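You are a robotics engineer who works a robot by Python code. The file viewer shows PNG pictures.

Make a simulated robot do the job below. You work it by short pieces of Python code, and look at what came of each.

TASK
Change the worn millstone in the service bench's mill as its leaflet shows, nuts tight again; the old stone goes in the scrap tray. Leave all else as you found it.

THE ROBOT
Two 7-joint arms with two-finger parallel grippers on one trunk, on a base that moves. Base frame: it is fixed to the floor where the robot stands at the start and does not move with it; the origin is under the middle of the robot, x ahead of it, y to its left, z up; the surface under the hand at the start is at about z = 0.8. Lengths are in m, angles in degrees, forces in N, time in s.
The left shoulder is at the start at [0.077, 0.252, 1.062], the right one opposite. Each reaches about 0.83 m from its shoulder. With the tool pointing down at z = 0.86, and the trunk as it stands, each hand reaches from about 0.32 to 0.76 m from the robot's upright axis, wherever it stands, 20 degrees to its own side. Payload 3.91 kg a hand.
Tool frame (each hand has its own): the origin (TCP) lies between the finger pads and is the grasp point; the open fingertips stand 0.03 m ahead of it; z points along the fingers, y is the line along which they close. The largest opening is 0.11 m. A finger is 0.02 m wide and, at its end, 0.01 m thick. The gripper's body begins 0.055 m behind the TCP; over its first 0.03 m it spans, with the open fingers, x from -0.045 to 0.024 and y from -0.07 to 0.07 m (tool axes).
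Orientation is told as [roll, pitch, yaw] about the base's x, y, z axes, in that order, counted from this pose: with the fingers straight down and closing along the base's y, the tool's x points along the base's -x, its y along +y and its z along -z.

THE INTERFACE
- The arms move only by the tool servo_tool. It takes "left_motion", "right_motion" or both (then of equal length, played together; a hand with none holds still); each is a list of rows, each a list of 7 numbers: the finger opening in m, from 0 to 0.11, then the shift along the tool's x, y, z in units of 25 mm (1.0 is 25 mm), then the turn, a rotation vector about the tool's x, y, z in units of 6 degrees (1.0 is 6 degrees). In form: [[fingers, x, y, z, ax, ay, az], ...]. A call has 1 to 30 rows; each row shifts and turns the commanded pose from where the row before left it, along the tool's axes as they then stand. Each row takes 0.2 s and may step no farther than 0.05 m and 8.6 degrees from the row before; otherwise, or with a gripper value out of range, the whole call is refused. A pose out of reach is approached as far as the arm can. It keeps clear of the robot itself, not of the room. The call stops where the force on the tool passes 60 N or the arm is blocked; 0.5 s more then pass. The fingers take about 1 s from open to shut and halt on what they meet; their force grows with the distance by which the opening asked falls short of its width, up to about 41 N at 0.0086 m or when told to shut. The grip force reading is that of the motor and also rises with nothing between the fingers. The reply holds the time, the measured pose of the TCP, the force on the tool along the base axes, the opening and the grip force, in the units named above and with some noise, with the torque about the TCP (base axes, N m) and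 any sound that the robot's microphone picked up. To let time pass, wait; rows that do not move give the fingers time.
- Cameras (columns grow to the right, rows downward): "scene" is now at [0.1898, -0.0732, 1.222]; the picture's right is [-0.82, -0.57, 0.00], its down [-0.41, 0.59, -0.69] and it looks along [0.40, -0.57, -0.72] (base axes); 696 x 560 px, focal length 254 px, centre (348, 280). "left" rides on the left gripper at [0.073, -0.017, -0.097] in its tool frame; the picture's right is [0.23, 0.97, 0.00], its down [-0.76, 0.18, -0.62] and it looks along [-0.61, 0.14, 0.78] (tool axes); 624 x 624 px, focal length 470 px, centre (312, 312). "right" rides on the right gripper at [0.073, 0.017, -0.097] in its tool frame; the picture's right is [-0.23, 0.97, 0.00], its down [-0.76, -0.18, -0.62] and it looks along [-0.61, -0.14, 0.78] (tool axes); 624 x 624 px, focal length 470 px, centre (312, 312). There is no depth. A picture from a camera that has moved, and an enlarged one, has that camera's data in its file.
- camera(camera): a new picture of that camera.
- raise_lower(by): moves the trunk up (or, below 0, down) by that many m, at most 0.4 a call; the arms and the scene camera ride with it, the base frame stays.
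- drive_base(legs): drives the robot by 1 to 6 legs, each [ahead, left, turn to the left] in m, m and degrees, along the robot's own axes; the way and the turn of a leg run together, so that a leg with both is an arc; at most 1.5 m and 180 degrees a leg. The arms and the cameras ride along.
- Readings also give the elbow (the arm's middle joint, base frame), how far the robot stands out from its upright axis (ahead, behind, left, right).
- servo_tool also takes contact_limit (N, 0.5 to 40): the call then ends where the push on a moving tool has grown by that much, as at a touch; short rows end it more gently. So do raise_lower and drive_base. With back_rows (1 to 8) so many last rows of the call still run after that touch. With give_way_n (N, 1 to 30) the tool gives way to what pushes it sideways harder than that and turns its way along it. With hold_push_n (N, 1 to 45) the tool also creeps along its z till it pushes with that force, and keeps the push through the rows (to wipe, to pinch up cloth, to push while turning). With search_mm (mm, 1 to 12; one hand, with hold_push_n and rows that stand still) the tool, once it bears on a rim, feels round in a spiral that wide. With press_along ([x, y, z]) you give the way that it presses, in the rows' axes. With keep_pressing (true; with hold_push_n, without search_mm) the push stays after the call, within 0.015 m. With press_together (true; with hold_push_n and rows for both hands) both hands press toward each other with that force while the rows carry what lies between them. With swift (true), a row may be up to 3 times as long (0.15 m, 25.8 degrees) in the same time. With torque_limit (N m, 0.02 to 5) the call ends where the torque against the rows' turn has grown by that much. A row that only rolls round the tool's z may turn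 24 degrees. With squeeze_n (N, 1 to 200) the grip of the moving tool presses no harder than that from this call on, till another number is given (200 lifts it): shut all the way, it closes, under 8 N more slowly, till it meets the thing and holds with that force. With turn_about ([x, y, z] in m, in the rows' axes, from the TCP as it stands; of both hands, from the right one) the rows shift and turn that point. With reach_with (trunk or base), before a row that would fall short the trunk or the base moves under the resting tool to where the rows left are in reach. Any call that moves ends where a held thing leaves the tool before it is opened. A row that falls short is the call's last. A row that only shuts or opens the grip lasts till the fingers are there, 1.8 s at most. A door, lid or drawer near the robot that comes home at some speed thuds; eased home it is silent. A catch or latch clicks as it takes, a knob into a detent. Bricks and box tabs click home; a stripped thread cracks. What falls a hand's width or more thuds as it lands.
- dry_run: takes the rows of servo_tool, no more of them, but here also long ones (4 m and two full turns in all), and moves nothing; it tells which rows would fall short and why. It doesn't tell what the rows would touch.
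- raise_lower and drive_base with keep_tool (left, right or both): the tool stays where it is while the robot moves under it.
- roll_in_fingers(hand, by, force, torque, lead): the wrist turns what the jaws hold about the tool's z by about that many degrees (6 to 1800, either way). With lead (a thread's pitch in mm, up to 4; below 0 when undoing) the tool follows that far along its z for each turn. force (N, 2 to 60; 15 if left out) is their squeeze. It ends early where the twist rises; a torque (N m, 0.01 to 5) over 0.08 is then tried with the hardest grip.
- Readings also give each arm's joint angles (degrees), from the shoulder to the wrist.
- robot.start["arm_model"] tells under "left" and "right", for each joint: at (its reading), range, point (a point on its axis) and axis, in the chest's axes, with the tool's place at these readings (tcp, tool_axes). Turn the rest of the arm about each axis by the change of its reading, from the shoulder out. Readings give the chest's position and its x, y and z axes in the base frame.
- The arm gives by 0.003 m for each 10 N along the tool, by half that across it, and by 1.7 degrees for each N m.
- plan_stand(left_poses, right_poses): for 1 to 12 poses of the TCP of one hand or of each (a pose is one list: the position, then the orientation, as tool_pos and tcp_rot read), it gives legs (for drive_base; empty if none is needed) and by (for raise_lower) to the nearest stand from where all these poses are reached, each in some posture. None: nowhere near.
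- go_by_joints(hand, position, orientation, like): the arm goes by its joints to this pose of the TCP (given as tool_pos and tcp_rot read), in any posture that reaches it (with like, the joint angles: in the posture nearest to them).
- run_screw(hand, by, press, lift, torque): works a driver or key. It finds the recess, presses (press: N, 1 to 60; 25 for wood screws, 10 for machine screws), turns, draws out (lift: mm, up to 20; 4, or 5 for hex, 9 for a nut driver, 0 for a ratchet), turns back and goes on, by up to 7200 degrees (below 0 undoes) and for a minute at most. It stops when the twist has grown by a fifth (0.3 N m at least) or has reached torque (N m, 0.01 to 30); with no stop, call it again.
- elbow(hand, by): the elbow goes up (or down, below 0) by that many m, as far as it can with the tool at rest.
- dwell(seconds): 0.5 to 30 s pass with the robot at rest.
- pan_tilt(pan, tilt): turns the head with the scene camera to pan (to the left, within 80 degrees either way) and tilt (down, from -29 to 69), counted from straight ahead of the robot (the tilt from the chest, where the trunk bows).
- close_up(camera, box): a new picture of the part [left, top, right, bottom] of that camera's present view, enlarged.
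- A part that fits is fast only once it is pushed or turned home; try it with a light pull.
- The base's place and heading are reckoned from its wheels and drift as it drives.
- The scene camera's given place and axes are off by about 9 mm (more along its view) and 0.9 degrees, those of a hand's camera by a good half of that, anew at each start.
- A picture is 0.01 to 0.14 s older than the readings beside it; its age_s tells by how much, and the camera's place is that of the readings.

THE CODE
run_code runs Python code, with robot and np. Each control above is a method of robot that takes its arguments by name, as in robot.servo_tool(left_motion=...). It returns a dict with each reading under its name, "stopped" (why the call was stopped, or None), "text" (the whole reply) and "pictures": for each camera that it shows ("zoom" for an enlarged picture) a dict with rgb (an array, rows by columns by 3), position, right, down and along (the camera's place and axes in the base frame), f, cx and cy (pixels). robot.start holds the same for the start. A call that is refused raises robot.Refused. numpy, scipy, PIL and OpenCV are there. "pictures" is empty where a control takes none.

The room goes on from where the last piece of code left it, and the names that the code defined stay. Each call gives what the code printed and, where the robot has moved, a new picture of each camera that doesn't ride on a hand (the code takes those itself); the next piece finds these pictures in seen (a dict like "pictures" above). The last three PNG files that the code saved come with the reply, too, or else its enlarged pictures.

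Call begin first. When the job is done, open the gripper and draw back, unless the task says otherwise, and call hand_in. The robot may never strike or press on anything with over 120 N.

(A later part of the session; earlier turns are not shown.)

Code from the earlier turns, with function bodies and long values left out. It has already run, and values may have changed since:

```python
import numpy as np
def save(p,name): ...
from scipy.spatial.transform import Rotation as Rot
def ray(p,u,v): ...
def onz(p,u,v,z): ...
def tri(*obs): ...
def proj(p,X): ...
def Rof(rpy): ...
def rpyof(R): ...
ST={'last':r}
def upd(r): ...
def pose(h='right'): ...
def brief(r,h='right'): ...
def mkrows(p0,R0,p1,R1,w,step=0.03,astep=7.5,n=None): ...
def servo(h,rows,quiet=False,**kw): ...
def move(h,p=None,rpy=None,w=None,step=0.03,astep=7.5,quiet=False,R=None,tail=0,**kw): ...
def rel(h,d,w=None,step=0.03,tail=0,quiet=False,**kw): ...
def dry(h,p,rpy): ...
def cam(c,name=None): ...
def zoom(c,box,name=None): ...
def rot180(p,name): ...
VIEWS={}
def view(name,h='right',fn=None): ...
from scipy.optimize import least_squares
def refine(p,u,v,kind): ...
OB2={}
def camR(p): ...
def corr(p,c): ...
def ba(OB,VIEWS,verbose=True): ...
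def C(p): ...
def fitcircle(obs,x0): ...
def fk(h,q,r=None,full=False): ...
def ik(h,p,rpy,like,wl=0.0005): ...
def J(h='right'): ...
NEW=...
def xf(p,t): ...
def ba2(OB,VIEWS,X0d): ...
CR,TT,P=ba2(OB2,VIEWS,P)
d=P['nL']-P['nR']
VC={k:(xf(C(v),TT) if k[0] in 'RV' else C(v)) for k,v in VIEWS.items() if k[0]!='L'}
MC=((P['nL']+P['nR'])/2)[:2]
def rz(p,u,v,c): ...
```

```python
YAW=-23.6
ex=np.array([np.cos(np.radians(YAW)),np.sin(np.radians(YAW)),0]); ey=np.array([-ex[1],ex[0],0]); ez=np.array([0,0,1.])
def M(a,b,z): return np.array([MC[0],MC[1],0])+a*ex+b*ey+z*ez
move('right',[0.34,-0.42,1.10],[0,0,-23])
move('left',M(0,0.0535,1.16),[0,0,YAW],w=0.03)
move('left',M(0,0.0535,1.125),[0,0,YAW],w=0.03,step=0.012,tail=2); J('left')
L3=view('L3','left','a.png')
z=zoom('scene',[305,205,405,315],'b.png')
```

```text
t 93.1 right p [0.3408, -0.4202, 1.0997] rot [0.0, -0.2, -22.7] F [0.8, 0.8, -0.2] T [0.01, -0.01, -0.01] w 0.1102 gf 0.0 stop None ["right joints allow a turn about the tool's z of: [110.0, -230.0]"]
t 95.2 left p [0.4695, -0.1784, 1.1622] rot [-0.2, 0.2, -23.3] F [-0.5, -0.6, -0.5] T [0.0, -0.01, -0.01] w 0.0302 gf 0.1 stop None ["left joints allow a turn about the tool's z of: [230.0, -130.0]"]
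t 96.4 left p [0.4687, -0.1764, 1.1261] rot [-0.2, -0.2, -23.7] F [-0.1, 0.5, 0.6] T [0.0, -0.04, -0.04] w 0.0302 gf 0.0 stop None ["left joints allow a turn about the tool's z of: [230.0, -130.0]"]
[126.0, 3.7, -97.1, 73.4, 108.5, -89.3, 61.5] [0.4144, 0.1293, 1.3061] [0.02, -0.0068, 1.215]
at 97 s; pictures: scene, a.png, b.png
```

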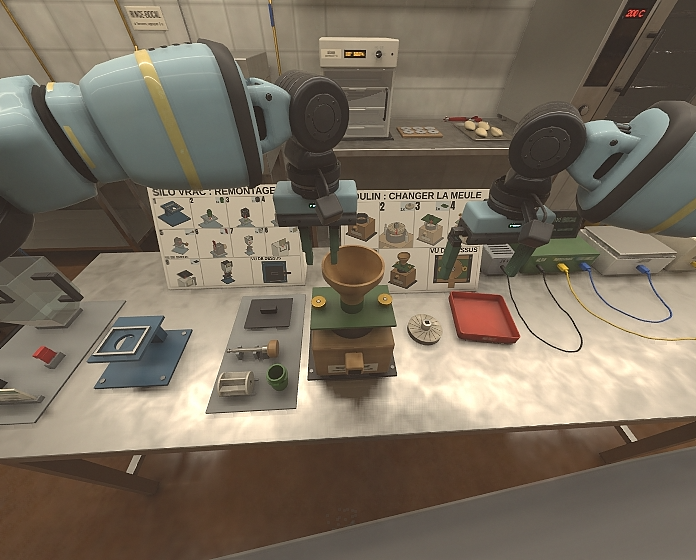

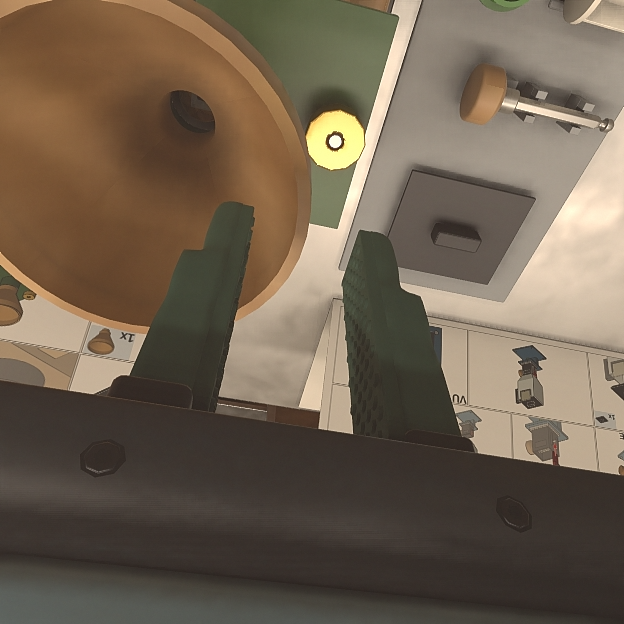

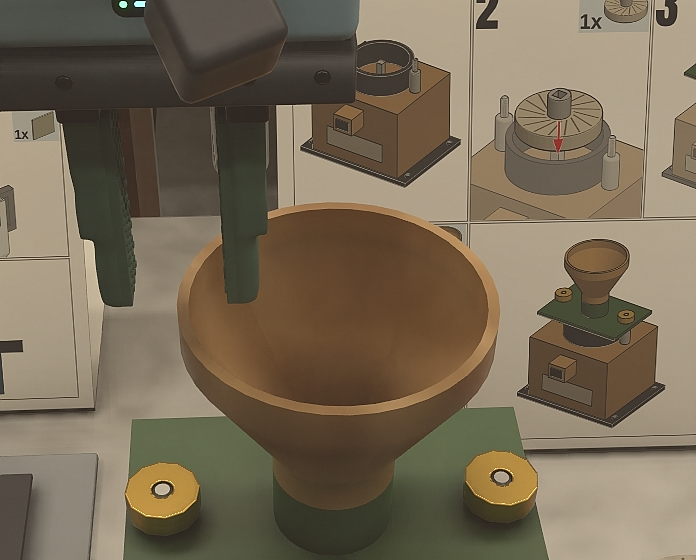

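```python
move('left',M(0,0.0535,1.102),[0,0,YAW],w=0.03,step=0.006,contact_limit=5,tail=2)
servo('left',[[0.012,0,0,0,0,0,0]]*3)
L4=view('L4','left','a.png')
servo('left',[[0.0,0,0,0,0,0,0]]*4,squeeze_n=8)
L5=view('L5','left','b.png'); brief(ST['last'],'left')
z=zoom('scene',[305,205,405,315],'c.png')
```

```text
t 98.5 left p [0.4692, -0.1756, 1.099] rot [-0.2, -0.1, -23.7] F [-0.2, 0.2, -1.3] T [0.0, 0.03, 0.02] w 0.0302 gf 0.0 stop None ["left joints allow a turn about the tool's z of: [230.0, -130.0]"]
t 99.9 left p [0.4691, -0.176, 1.1008] rot [0.0, -0.1, -23.9] F [0.0, -0.4, 0.1] T [-0.02, 0.03, -0.03] w 0.0121 gf 0.3 stop None ["left joints allow a turn about the tool's z of: [230.0, -130.0]"]
t 101.8 left p [0.4688, -0.1775, 1.1004] rot [-0.4, -0.3, -23.7] F [-1.2, -2.0, 1.0] T [-0.1, 0.04, 0.03] w 0.007 gf 10.3 stop None ["left joints allow a turn about the tool's z of: [230.0, -130.0]"]
t 102.3 left p [0.4688, -0.1775, 1.1004] rot [-0.4, -0.3, -23.7] F [-0.5, -3.9, 0.6] T [-0.12, 0.07, 0.03] w 0.007 gf 10.5 stop None []
at 102 s; pictures: scene, a.png, b.png, c.png
```

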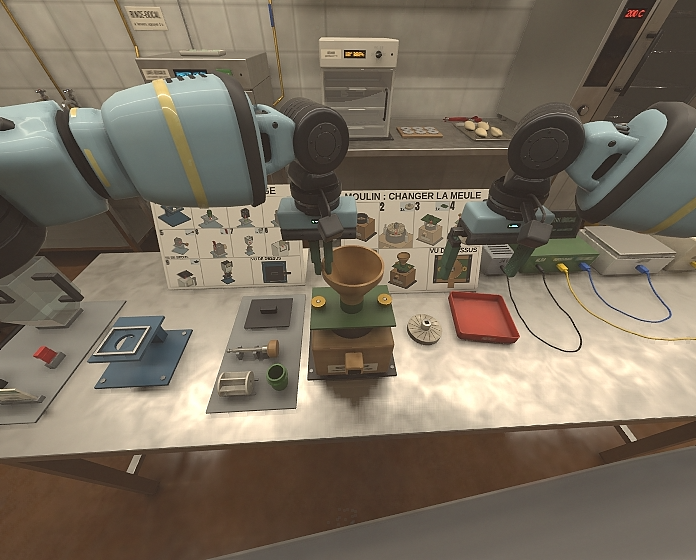

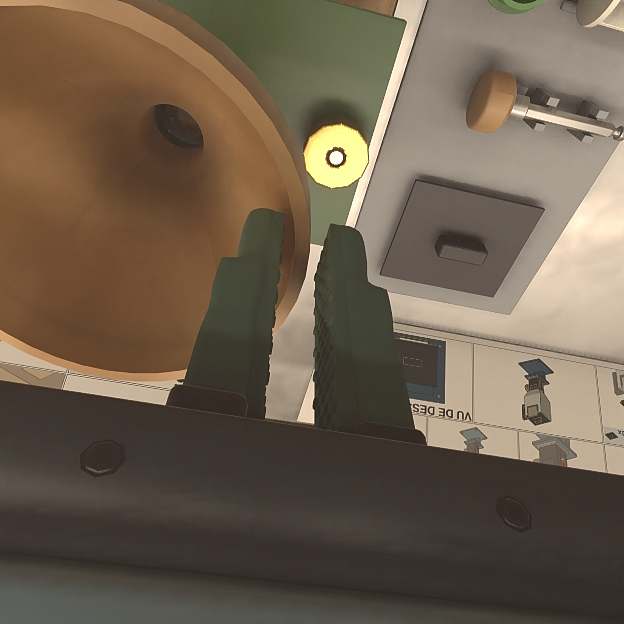

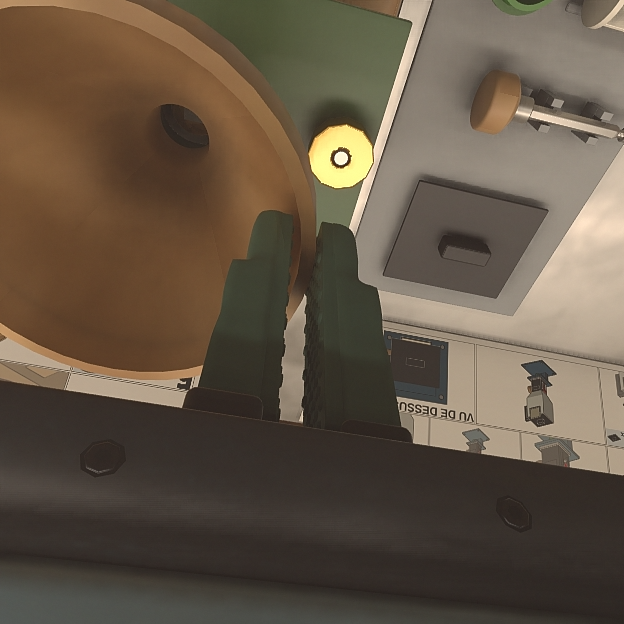

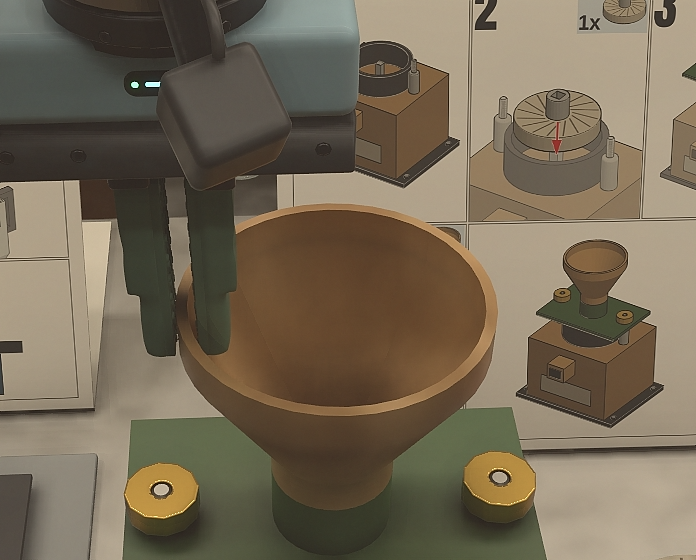

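```python
servo('left',[[0.014,0,0,0,0,0,0]]*3)
rel('left',[0,0,0.0035],tail=2)
servo('left',[[0.0,0,0,0,0,0,0]]*4,squeeze_n=8)
L5=view('L5','left','b.png'); brief(ST['last'],'left')
```

```text
t 103.3 left p [0.4686, -0.1748, 1.1003] rot [0.1, -0.3, -23.7] F [0.3, 0.9, 0.3] T [0.04, 0.01, -0.07] w 0.014 gf 0.1 stop None ["left joints allow a turn about the tool's z of: [230.0, -130.0]"]
t 104.0 left p [0.4701, -0.177, 1.1035] rot [0.1, -0.3, -23.7] F [-0.6, 0.6, 0.4] T [0.01, 0.01, 0.01] w 0.014 gf 0.2 stop None ["left joints allow a turn about the tool's z of: [230.0, -130.0]"]
t 105.6 left p [0.4691, -0.1779, 1.1041] rot [-0.3, -0.3, -23.8] F [-1.5, -5.0, 0.4] T [-0.09, 0.02, 0.09] w 0.0067 gf 10.0 stop None ["left joints allow a turn about the tool's z of: [230.0, -130.0]"]
t 106.1 left p [0.4692, -0.1779, 1.1041] rot [-0.3, -0.3, -23.8] F [-1.2, -4.3, 1.0] T [-0.05, 0.0, 0.09] w 0.0067 gf 9.6 stop None []
at 106 s; pictures: scene, b.png
```

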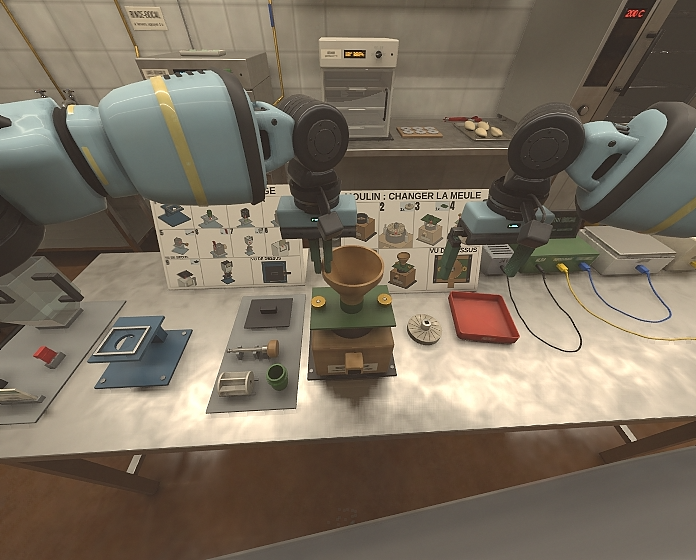

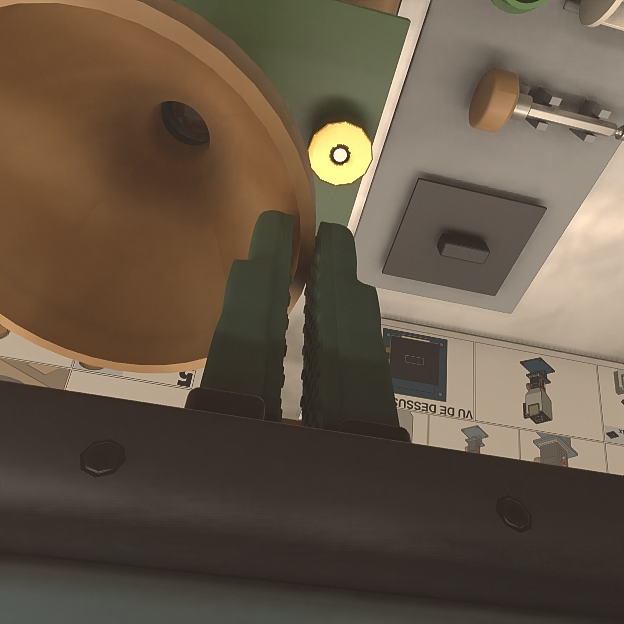

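```python
rel('left',-0.0012*ey,tail=3)
r=upd(robot.dwell(seconds=0.6)); brief(r,'left')
servo('left',[[0.0,0,0,0,0,0,0]]*5,squeeze_n=25)
L5=view('L5','left','b.png'); brief(ST['last'],'left')
```

```text
t 107.0 left p [0.4691, -0.1779, 1.1041] rot [-0.2, -0.3, -23.8] F [-1.2, -2.1, 0.1] T [-0.07, -0.01, 0.05] w 0.0067 gf 9.4 stop None ["left joints allow a turn about the tool's z of: [230.0, -130.0]"]
t 107.6 left p [0.4691, -0.1779, 1.1041] rot [-0.2, -0.3, -23.8] F [-0.6, -2.4, -0.7] T [-0.07, -0.01, 0.02] w 0.0067 gf 10.1 stop None []
t 108.7 left p [0.4691, -0.1781, 1.1041] rot [0.1, -0.3, -23.6] F [-1.4, -2.7, -0.3] T [-0.05, 0.03, 0.05] w 0.0056 gf 23.1 stop None ["left joints allow a turn about the tool's z of: [230.0, -130.0]"]
t 109.2 left p [0.4691, -0.1781, 1.1041] rot [0.1, -0.3, -23.6] F [-1.6, -2.2, -0.7] T [-0.1, 0.07, 0.02] w 0.0056 gf 23.2 stop None []
at 109 s; pictures: scene, b.png
```

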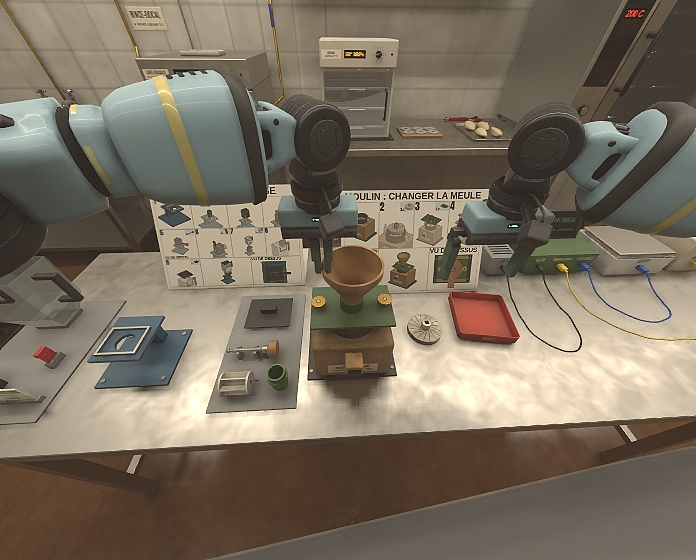

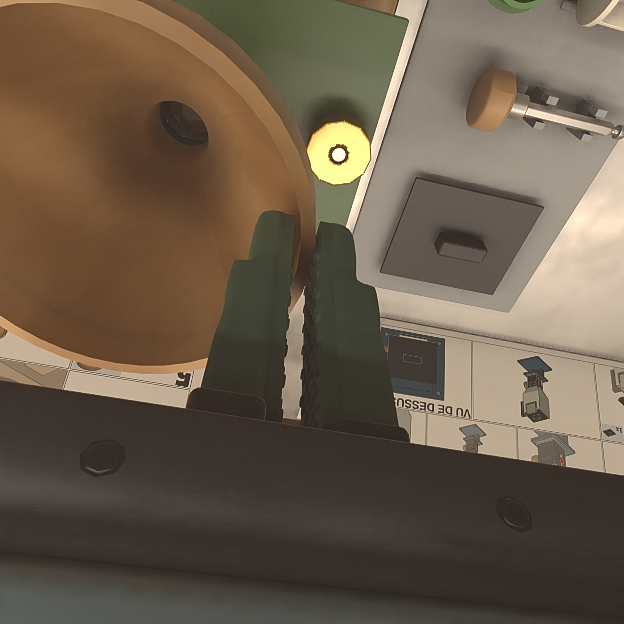

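```python
rel('left',-0.0008*ey,tail=4,squeeze_n=200)
r=upd(robot.dwell(seconds=0.6)); brief(r,'left')
HOP_POSE=pose('left'); HOP_IMG=cam('left'); HOP_Q=ST['last']['left_joint angles']
rel('left',[0,0,0.010],step=0.002,tail=3,contact_limit=10)
cam('left','a.png'); z=zoom('scene',[305,215,405,325],'b.png')
```

```text
t 110.3 left p [0.4691, -0.1781, 1.1041] rot [0.1, -0.3, -23.6] F [-0.2, -0.8, -0.2] T [-0.02, 0.0, 0.03] w 0.0058 gf 40.8 stop None ["left joints allow a turn about the tool's z of: [230.0, -130.0]"]
t 110.9 left p [0.4691, -0.1781, 1.1041] rot [0.1, -0.3, -23.6] F [-0.2, 0.5, 0.6] T [0.01, 0.01, 0.04] w 0.0058 gf 41.2 stop None []
t 112.9 left p [0.4696, -0.1785, 1.1137] rot [0.2, -0.3, -23.6] F [0.1, -0.2, -0.9] T [0.08, 0.01, -0.01] w 0.0055 gf 41.0 stop None ["left joints allow a turn about the tool's z of: [230.0, -130.0]", 'heard: pop']
at 113 s; pictures: scene, a.png, b.png
```

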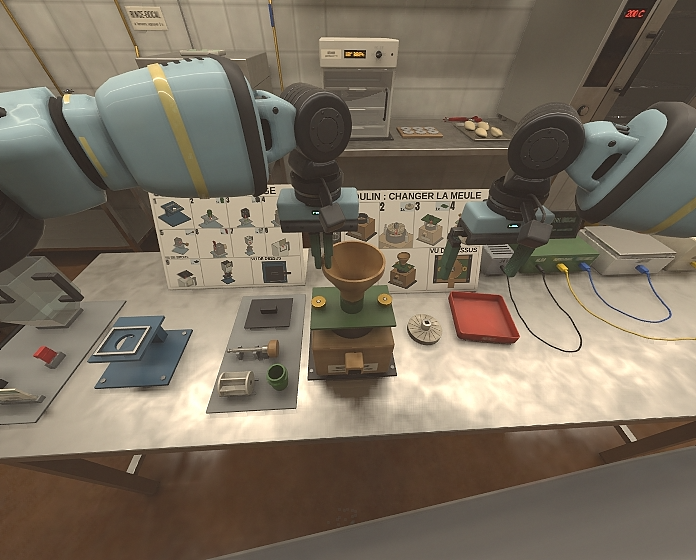

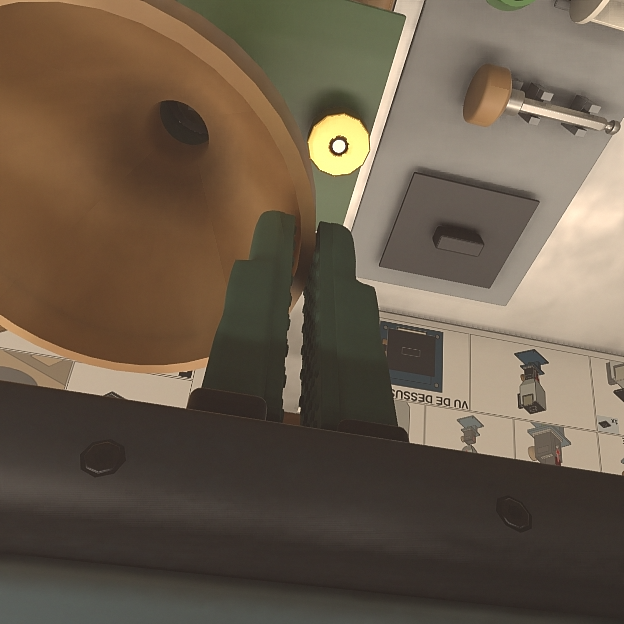

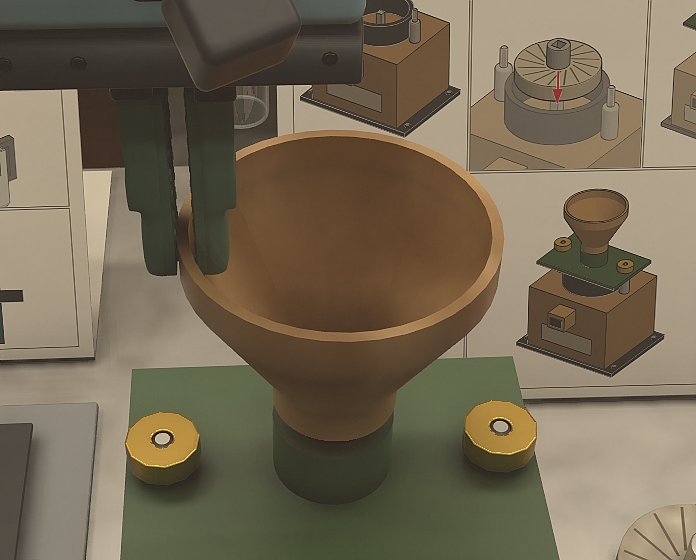

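```python
rel('left',[0,0,0.045],step=0.005,tail=1,contact_limit=8)
z=zoom('scene',[305,205,405,315],'a.png')
move('left',M(-0.02,0.36,1.15),[0,0,YAW],step=0.015,tail=2); J('left')
cam('left','b.png')
```

```text
t 115.1 left p [0.4699, -0.178, 1.1583] rot [0.2, -0.3, -23.6] F [0.2, -0.2, 0.1] T [0.04, -0.04, 0.01] w 0.0055 gf 41.1 stop None ["left joints allow a turn about the tool's z of: [230.0, -130.0]"]
t 120.2 left p [0.5744, 0.1121, 1.1511] rot [0.1, 0.1, -23.8] F [-0.6, 0.4, -0.3] T [0.06, 0.0, 0.02] w 0.0055 gf 41.1 stop None ["left joints allow a turn about the tool's z of: [210.0, -150.0]"]
[131.9, 45.0, -100.9, 90.2, 106.3, -95.8, 37.7] [0.4001, 0.365, 1.3011] [0.0203, -0.0058, 1.2112]
at 120 s; pictures: scene, a.png, b.png
```

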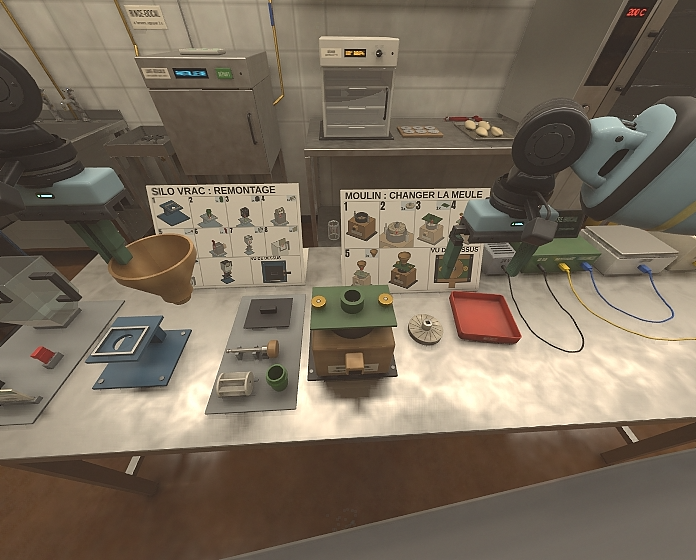

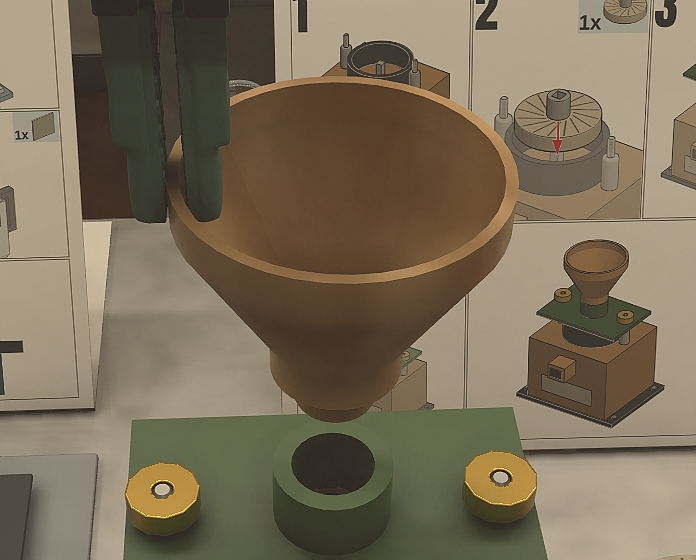

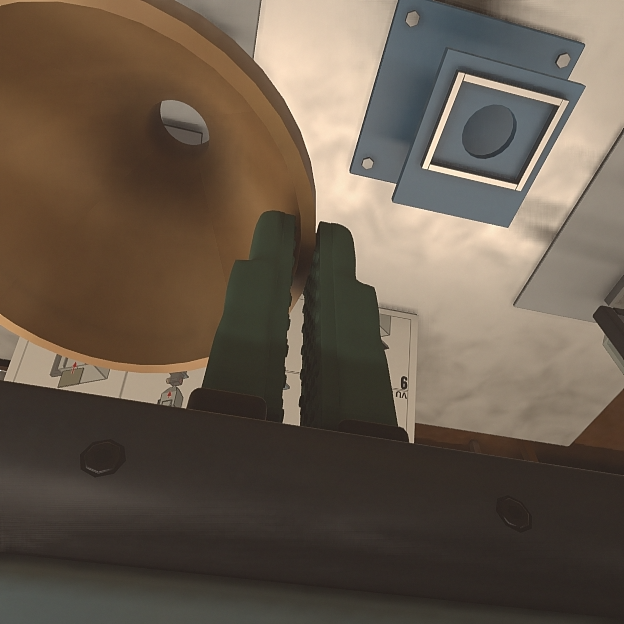

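```python
SIDE=(M(-0.055,-0.15,0.995),[0,-55,42])
dry('right',SIDE[0],SIDE[1])
move('right',M(-0.055,-0.17,1.06),[0,-20,42])
move('right',SIDE[0],SIDE[1],tail=1); J()
B1=view('B1',fn='a.png')
u,v=proj(C(B1),P['nR']); BZ1=zoom('right',[u-65,v-80,u+65,v+50],'b.png')
u,v=proj(C(B1),P['nL']); BZ2=zoom('right',[u-52,v-60,u+52,v+44],'c.png')
```

```text
[ 0.3376 -0.3411  0.995 ] [0, -55, 42] every row is in reach
t 122.4 right p [0.3291, -0.359, 1.0603] rot [-0.1, -20.1, 42.0] F [-0.2, 0.5, -0.2] T [0.02, -0.01, -0.03] w 0.1102 gf 0.1 stop None ["right joints allow a turn about the tool's z of: [170.0, -170.0]"]
t 123.9 right p [0.3372, -0.3415, 0.9947] rot [0.5, -55.0, 41.3] F [-0.9, 0.5, 0.9] T [-0.02, 0.0, 0.04] w 0.1102 gf 0.0 stop None ["right joints allow a turn about the tool's z of: [190.0, -150.0]"]
[85.2, 79.0, -85.6, 127.6, 92.8, -24.7, -20.8] [-0.0463, -0.5866, 1.1729] [0.0209, -0.0067, 1.2145]
at 124 s; pictures: scene, a.png, b.png, c.png
```

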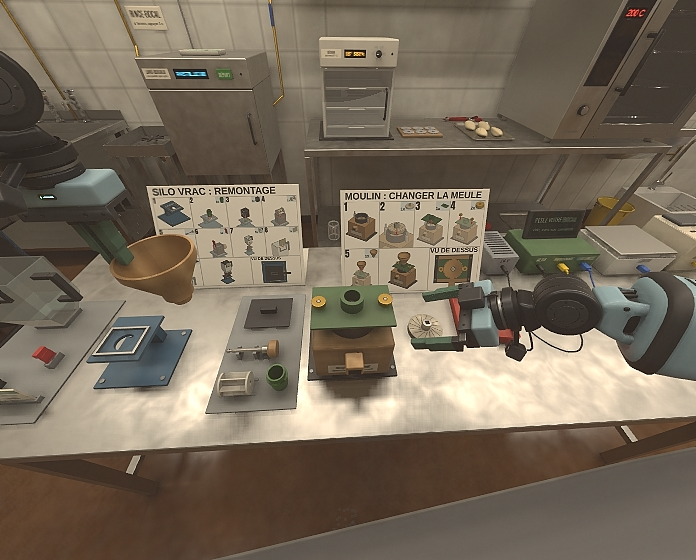

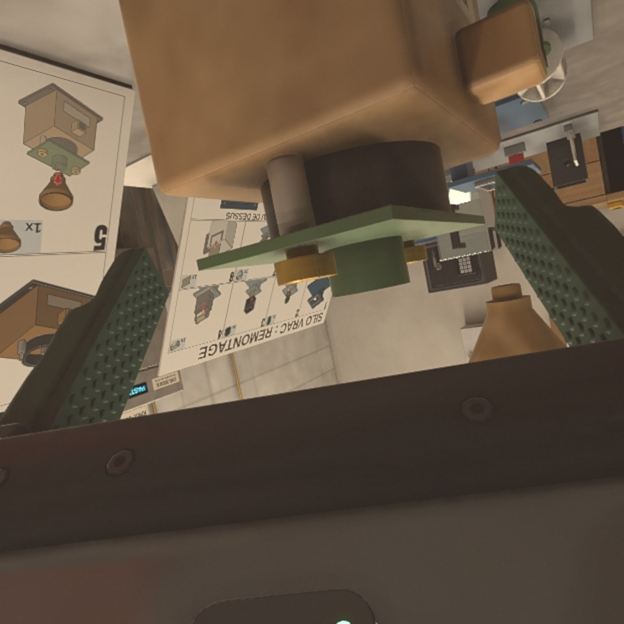

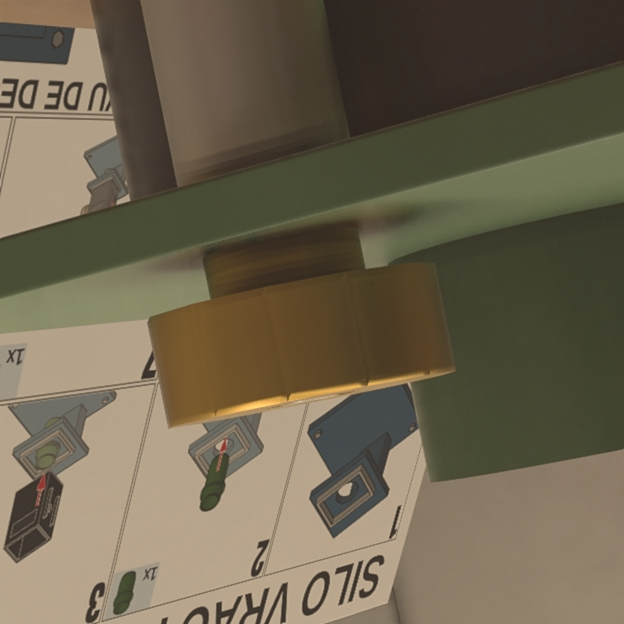

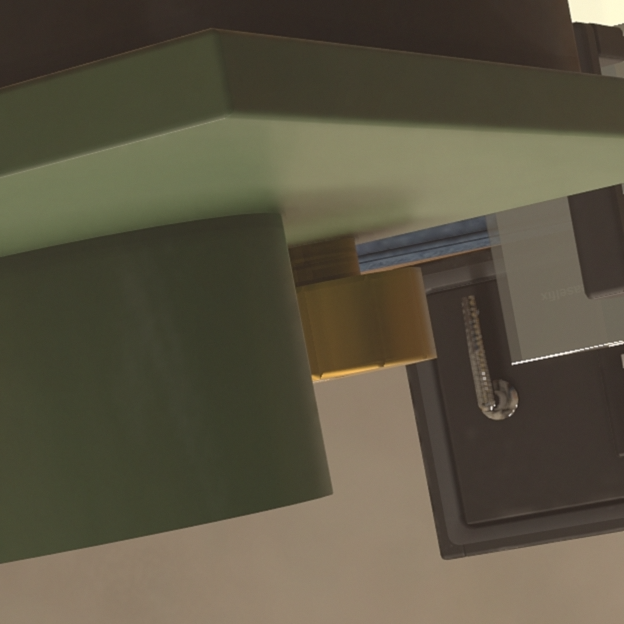

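```python
move('right',M(-0.055,-0.17,1.07),[0,-20,30])
move('right',M(-0.04,0.0,1.09),[0,0,YAW],tail=1); J()
B2=view('B2',fn='a.png')
move('right',[P['nR'][0],P['nR'][1],1.04],[0,0,YAW],w=0.044,tail=2); J()
B3=view('B3',fn='b.png')
for vn in ['B2','B3']:
    print(vn,{k:np.round(proj(C(VIEWS[vn]),P[k]),1) for k in ('nR','nL')})
```

```text
t 125.9 right p [0.3294, -0.3598, 1.069] rot [-0.4, -20.1, 30.3] F [0.5, 0.0, 0.5] T [0.04, -0.01, 0.03] w 0.1102 gf 0.0 stop None ["right joints allow a turn about the tool's z of: [150.0, -180.0]"]
t 128.2 right p [0.4108, -0.209, 1.0904] rot [-0.1, 0.1, -23.6] F [-0.5, -0.1, 0.6] T [0.0, 0.0, 0.04] w 0.1102 gf 0.0 stop None ["right joints allow a turn about the tool's z of: [90.0, -250.0]"]
[115.3, 25.6, -86.7, 100.7, 97.5, -95.1, 82.4] [0.23, -0.4556, 1.2498] [0.0197, -0.0055, 1.2152]
t 130.0 right p [0.4224, -0.2896, 1.0396] rot [0.0, 0.4, -23.5] F [-0.9, 0.1, 0.2] T [-0.02, 0.0, 0.0] w 0.0437 gf 0.1 stop None ["right joints allow a turn about the tool's z of: [100.0, -240.0]"]
[110.9, 35.1, -90.0, 99.6, 92.7, -91.3, 71.1] [0.1903, -0.4951, 1.2222] [0.0194, -0.0064, 1.2147]
B2 {'nR': array([204.2, 261.3]), 'nL': array([473.3, 204.9])}
B3 {'nR': array([317.8, 205.5]), 'nL': array([733.4, 116.3])}
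at 131 s; pictures: scene, a.png, b.png
```

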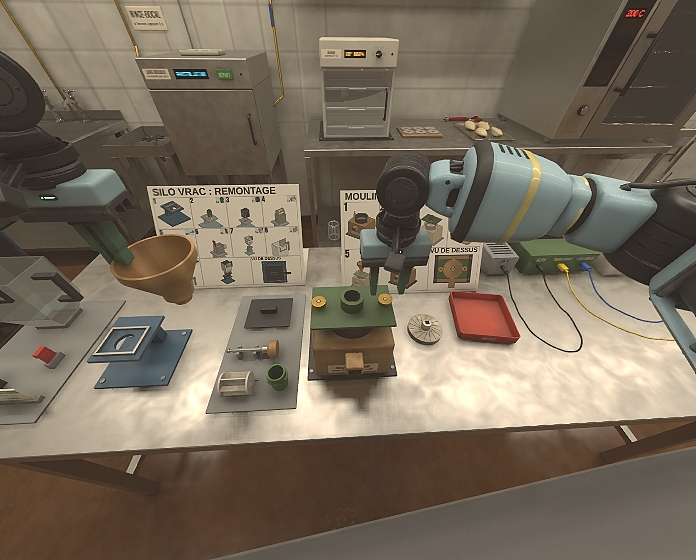

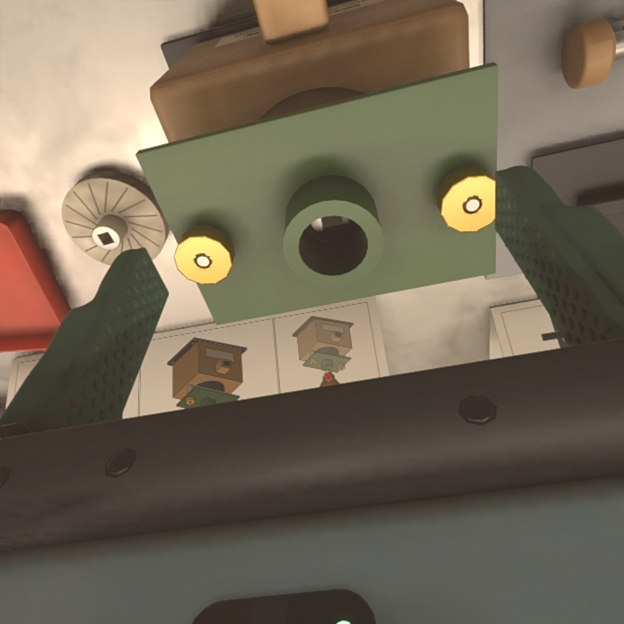

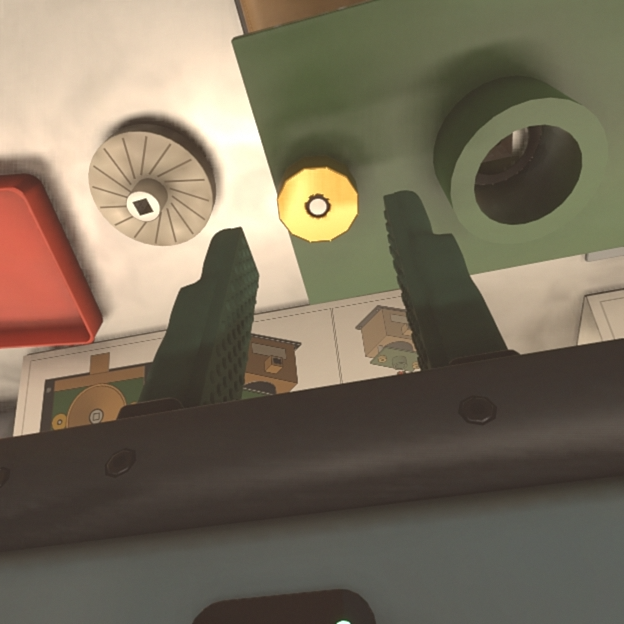

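```python
def fine(h,p,rpy=None,tol=0.0005,atol=0.3,n=4,R=None,**kw):
    R1=R if R is not None else (Rof(rpy) if rpy is not None else pose(h)[1])
    for i in range(n):
        p0,R0=pose(h); e=np.array(p)-p0; a=np.degrees(np.linalg.norm(Rot.from_matrix(R0.T@R1).as_rotvec()))
        if np.linalg.norm(e)<tol and a<atol: break
        g=1.0 if i==0 else 0.7
        Rg=R0@Rot.from_rotvec(g*Rot.from_matrix(R0.T@R1).as_rotvec()).as_matrix()
        r=move(h,p0+g*e,R=Rg,step=0.01,tail=2,quiet=True,**kw)
        if r['stopped']: break
    p0,R0=pose(h); print('fine',i,'err mm',np.round((np.array(p)-p0)*1000,1),'rot',ST['last'][h+'_tcp_rot'],'F',ST['last'][h+'_force'])
nRx,nRy=P['nR'][:2]
fine('right',[nRx,nRy,1.025],[0,0,YAW])
move('right',[nRx,nRy,1.0055],[0,0,YAW],step=0.005,contact_limit=5,tail=2)
fine('right',[nRx,nRy,1.0055],[0,0,YAW])
cam('right','a.png')
servo('right',[[0.0,0,0,0,0,0,0]]*4,squeeze_n=15)
r=upd(robot.dwell(seconds=0.6)); brief(r)
cam('right','b.png'); z=zoom('scene',[335,245,435,335],'c.png')
```

```text
fine 3 err mm [ 0.  -0.4 -0.3] rot [-0.2, -0.2, -23.5] F [0.6, 0.0, 0.3]
t 134.6 right p [0.4204, -0.2885, 1.0043] rot [0.4, 0.2, -23.6] F [-0.9, 0.2, -0.1] T [0.01, -0.02, 0.0] w 0.0437 gf 0.1 stop None ["right joints allow a turn about the tool's z of: [100.0, -240.0]"]
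fine 3 err mm [ 0.5  0.9 -0.3] rot [-0.2, 0.3, -23.5] F [0.0, 0.2, 0.1]
t 139.4 right p [0.4204, -0.2889, 1.0057] rot [-0.1, 0.3, -23.5] F [1.0, 2.5, -0.6] T [-0.01, 0.02, -0.06] w 0.029 gf 12.3 stop None ["right joints allow a turn about the tool's z of: [100.0, -240.0]"]
t 140.0 right p [0.4204, -0.2889, 1.0057] rot [-0.1, 0.3, -23.5] F [1.3, 1.9, 0.6] T [0.01, -0.02, 0.0] w 0.029 gf 11.9 stop None []
at 140 s; pictures: scene, a.png, b.png, c.png
```

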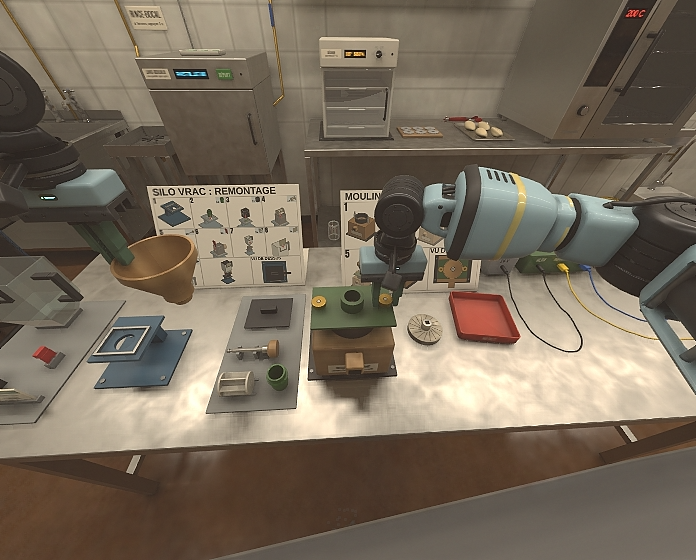

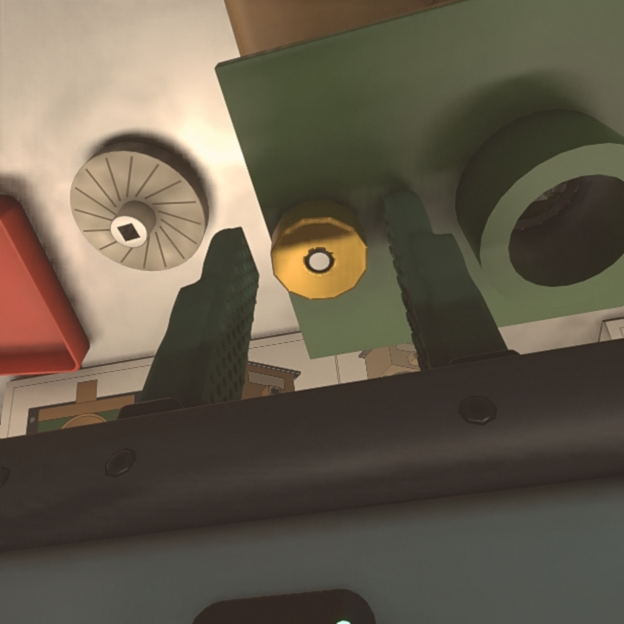

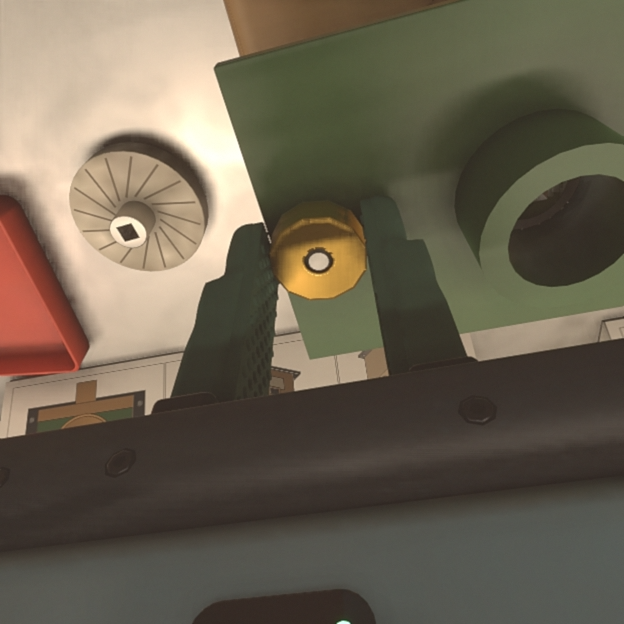

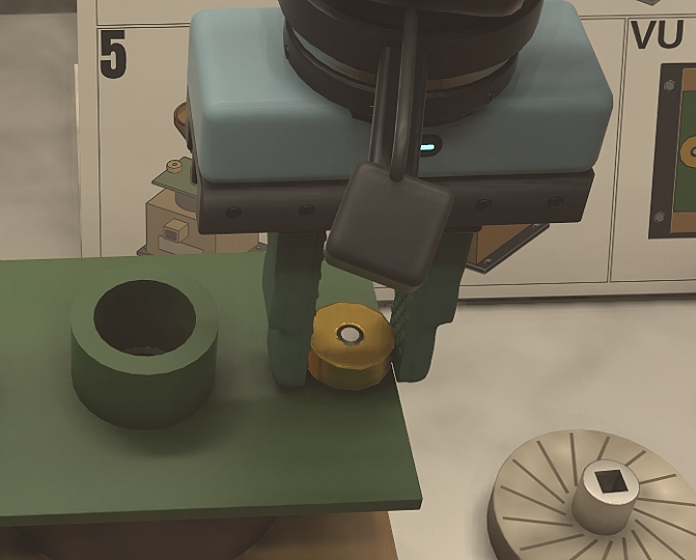

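```python
rel('right',0.0006*ey,tail=4,squeeze_n=200)
for i in range(14):
    a=1.0 if i<6 else 4.0
    r=servo('right',[[0,0,0,0,0,0,-a/6],[0,0,0,0,0,0,0],[0,0,0,0,0,0,0]],quiet=True)
    print(r['right_tcp_rot'],r['right_force'],r['right_ft_torque'],r['right_width'],r['stopped'],[l for l in r['text'].split('\n') if 'heard' in l])
    if abs(r['right_ft_torque'][2])>1.5: break
cam('right','b.png')
```

```text
t 141.1 right p [0.4204, -0.2888, 1.0057] rot [-0.2, 0.3, -23.5] F [-0.2, 0.7, 0.6] T [0.0, 0.0, -0.01] w 0.0288 gf 39.5 stop None ["right joints allow a turn about the tool's z of: [100.0, -240.0]"]
[-0.2, 0.3, -22.9] [0.0, -0.4, 0.0] [-0.01, 0.01, -0.06] 0.0288 None []
[-0.1, 0.2, -21.5] [0.4, 0.6, -0.2] [-0.01, 0.03, -0.02] 0.0288 None []
[-0.1, 0.3, -20.7] [-0.2, 0.1, -0.2] [-0.01, 0.02, -0.05] 0.0288 None []
[-0.1, 0.3, -19.8] [-0.1, 0.3, 0.3] [0.01, 0.02, -0.06] 0.0288 None []
[0.0, 0.3, -18.9] [0.5, -0.5, -0.9] [0.01, -0.01, -0.08] 0.0288 None []
[-0.1, 0.2, -17.9] [0.4, -0.6, -0.2] [-0.03, -0.03, -0.03] 0.0288 None []
[-0.1, 0.3, -13.6] [0.0, -1.2, 1.0] [0.01, -0.01, -0.08] 0.0288 None []
[-0.1, 0.2, -9.7] [0.7, -0.1, -0.6] [0.0, -0.03, -0.02] 0.0288 None []
[-0.2, 0.4, -5.4] [0.5, 0.2, -0.2] [0.05, -0.01, 0.04] 0.0288 None []
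[-0.1, 0.2, -1.5] [-0.1, 0.6, 0.3] [0.02, 0.0, -0.04] 0.0288 None []
[0.1, 0.2, 2.3] [0.1, -0.6, 1.1] [-0.01, 0.0, -0.03] 0.0288 None []
[0.0, 0.2, 6.6] [0.3, -0.9, -0.8] [0.02, -0.01, -0.04] 0.0288 None []
[0.0, 0.2, 10.3] [0.7, 0.6, -0.1] [-0.03, -0.05, 0.0] 0.0288 None []
[0.0, 0.2, 14.2] [-0.1, -0.4, 3.6] [0.01, -0.01, 0.0] 0.0288 None []
at 151 s; pictures: scene, b.png
```

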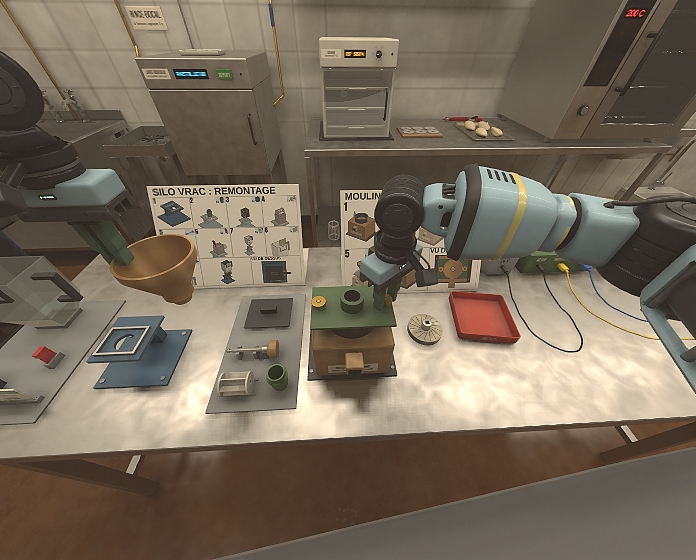

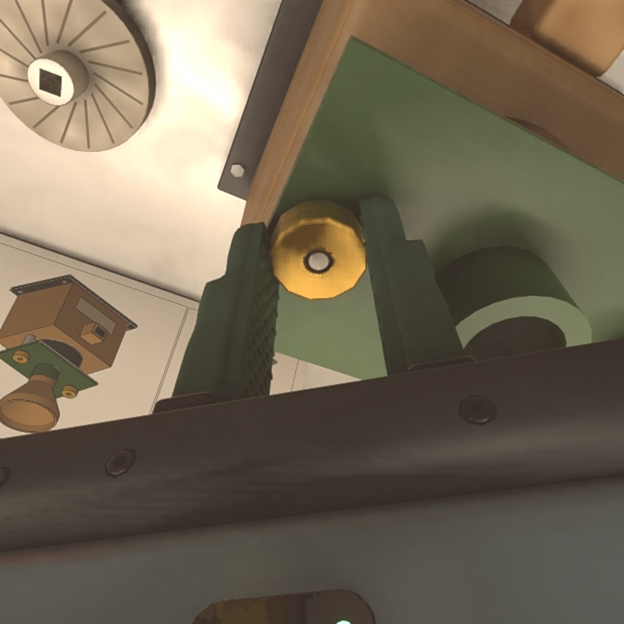

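```python
r=upd(robot.roll_in_fingers(hand='right',by=-360,force=15,lead=-1.0)); brief(r); J()
p=cam('right'); zoom('right',[250,190,390,330],'a.png'); z=zoom('scene',[335,245,435,335],'c.png')
```

```text
t 173.3 right p [0.4208, -0.2882, 1.006] rot [0.2, -0.1, -165.3] F [0.1, -0.2, 0.5] T [0.04, -0.01, -0.03] w 0.0453 gf 0.0 stop None ['fingers rolled: -360.0', 'strokes: 3']
[98.6, 34.4, -79.1, 100.1, 82.9, -96.8, -147.0] [0.1911, -0.4907, 1.1661] [0.0205, -0.0072, 1.2147]
at 173 s; pictures: scene, a.png, c.png
```

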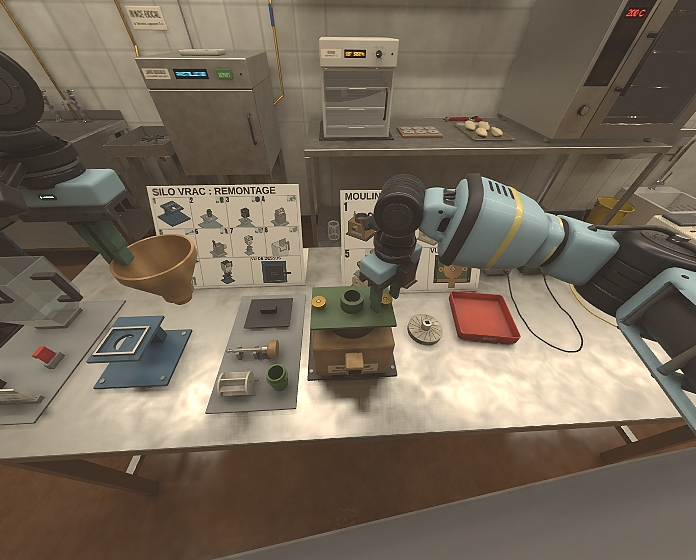

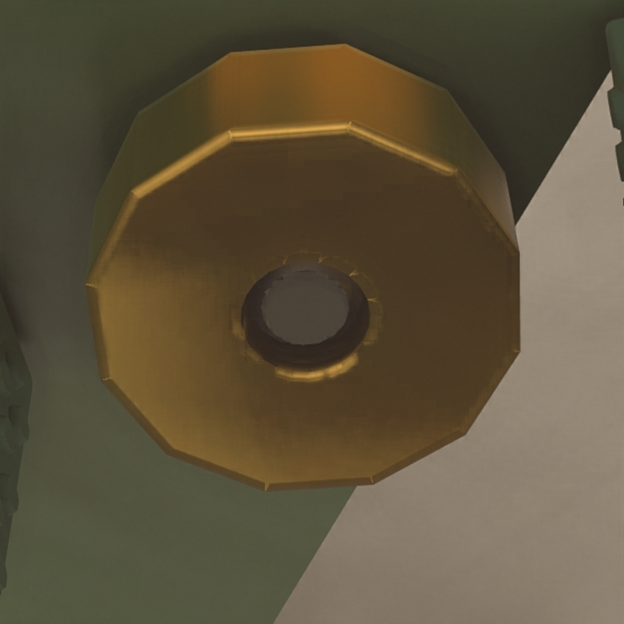

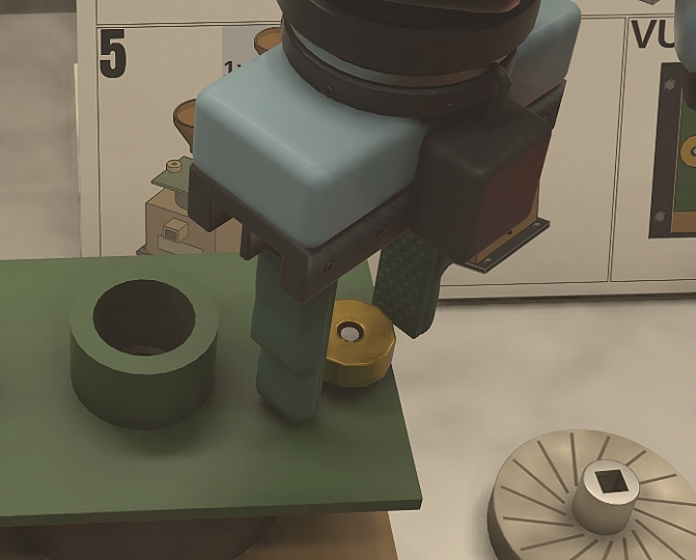

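```python
import time
t0=time.time()
r=upd(robot.roll_in_fingers(hand='right',by=-1080,force=15,lead=-1.0)); brief(r); J(); print(time.time()-t0)
p=cam('right','a.png'); zoom('right',[250,190,390,330],'b.png'); z=zoom('scene',[335,245,435,335],'c.png')
```

```text
t 243.9 right p [0.4221, -0.2871, 1.0098] rot [-0.1, 0.3, -165.0] F [0.3, -0.3, 0.3] T [0.02, -0.01, 0.01] w 0.0453 gf 0.0 stop None ['fingers rolled: -900.0', 'strokes: 6']
[91.1, 32.8, -68.6, 100.2, 77.5, -103.6, -148.7] [0.1948, -0.4844, 1.1289] [0.0204, -0.0072, 1.2148]
129.87600207328796
at 244 s; pictures: scene, a.png, b.png, c.png
```

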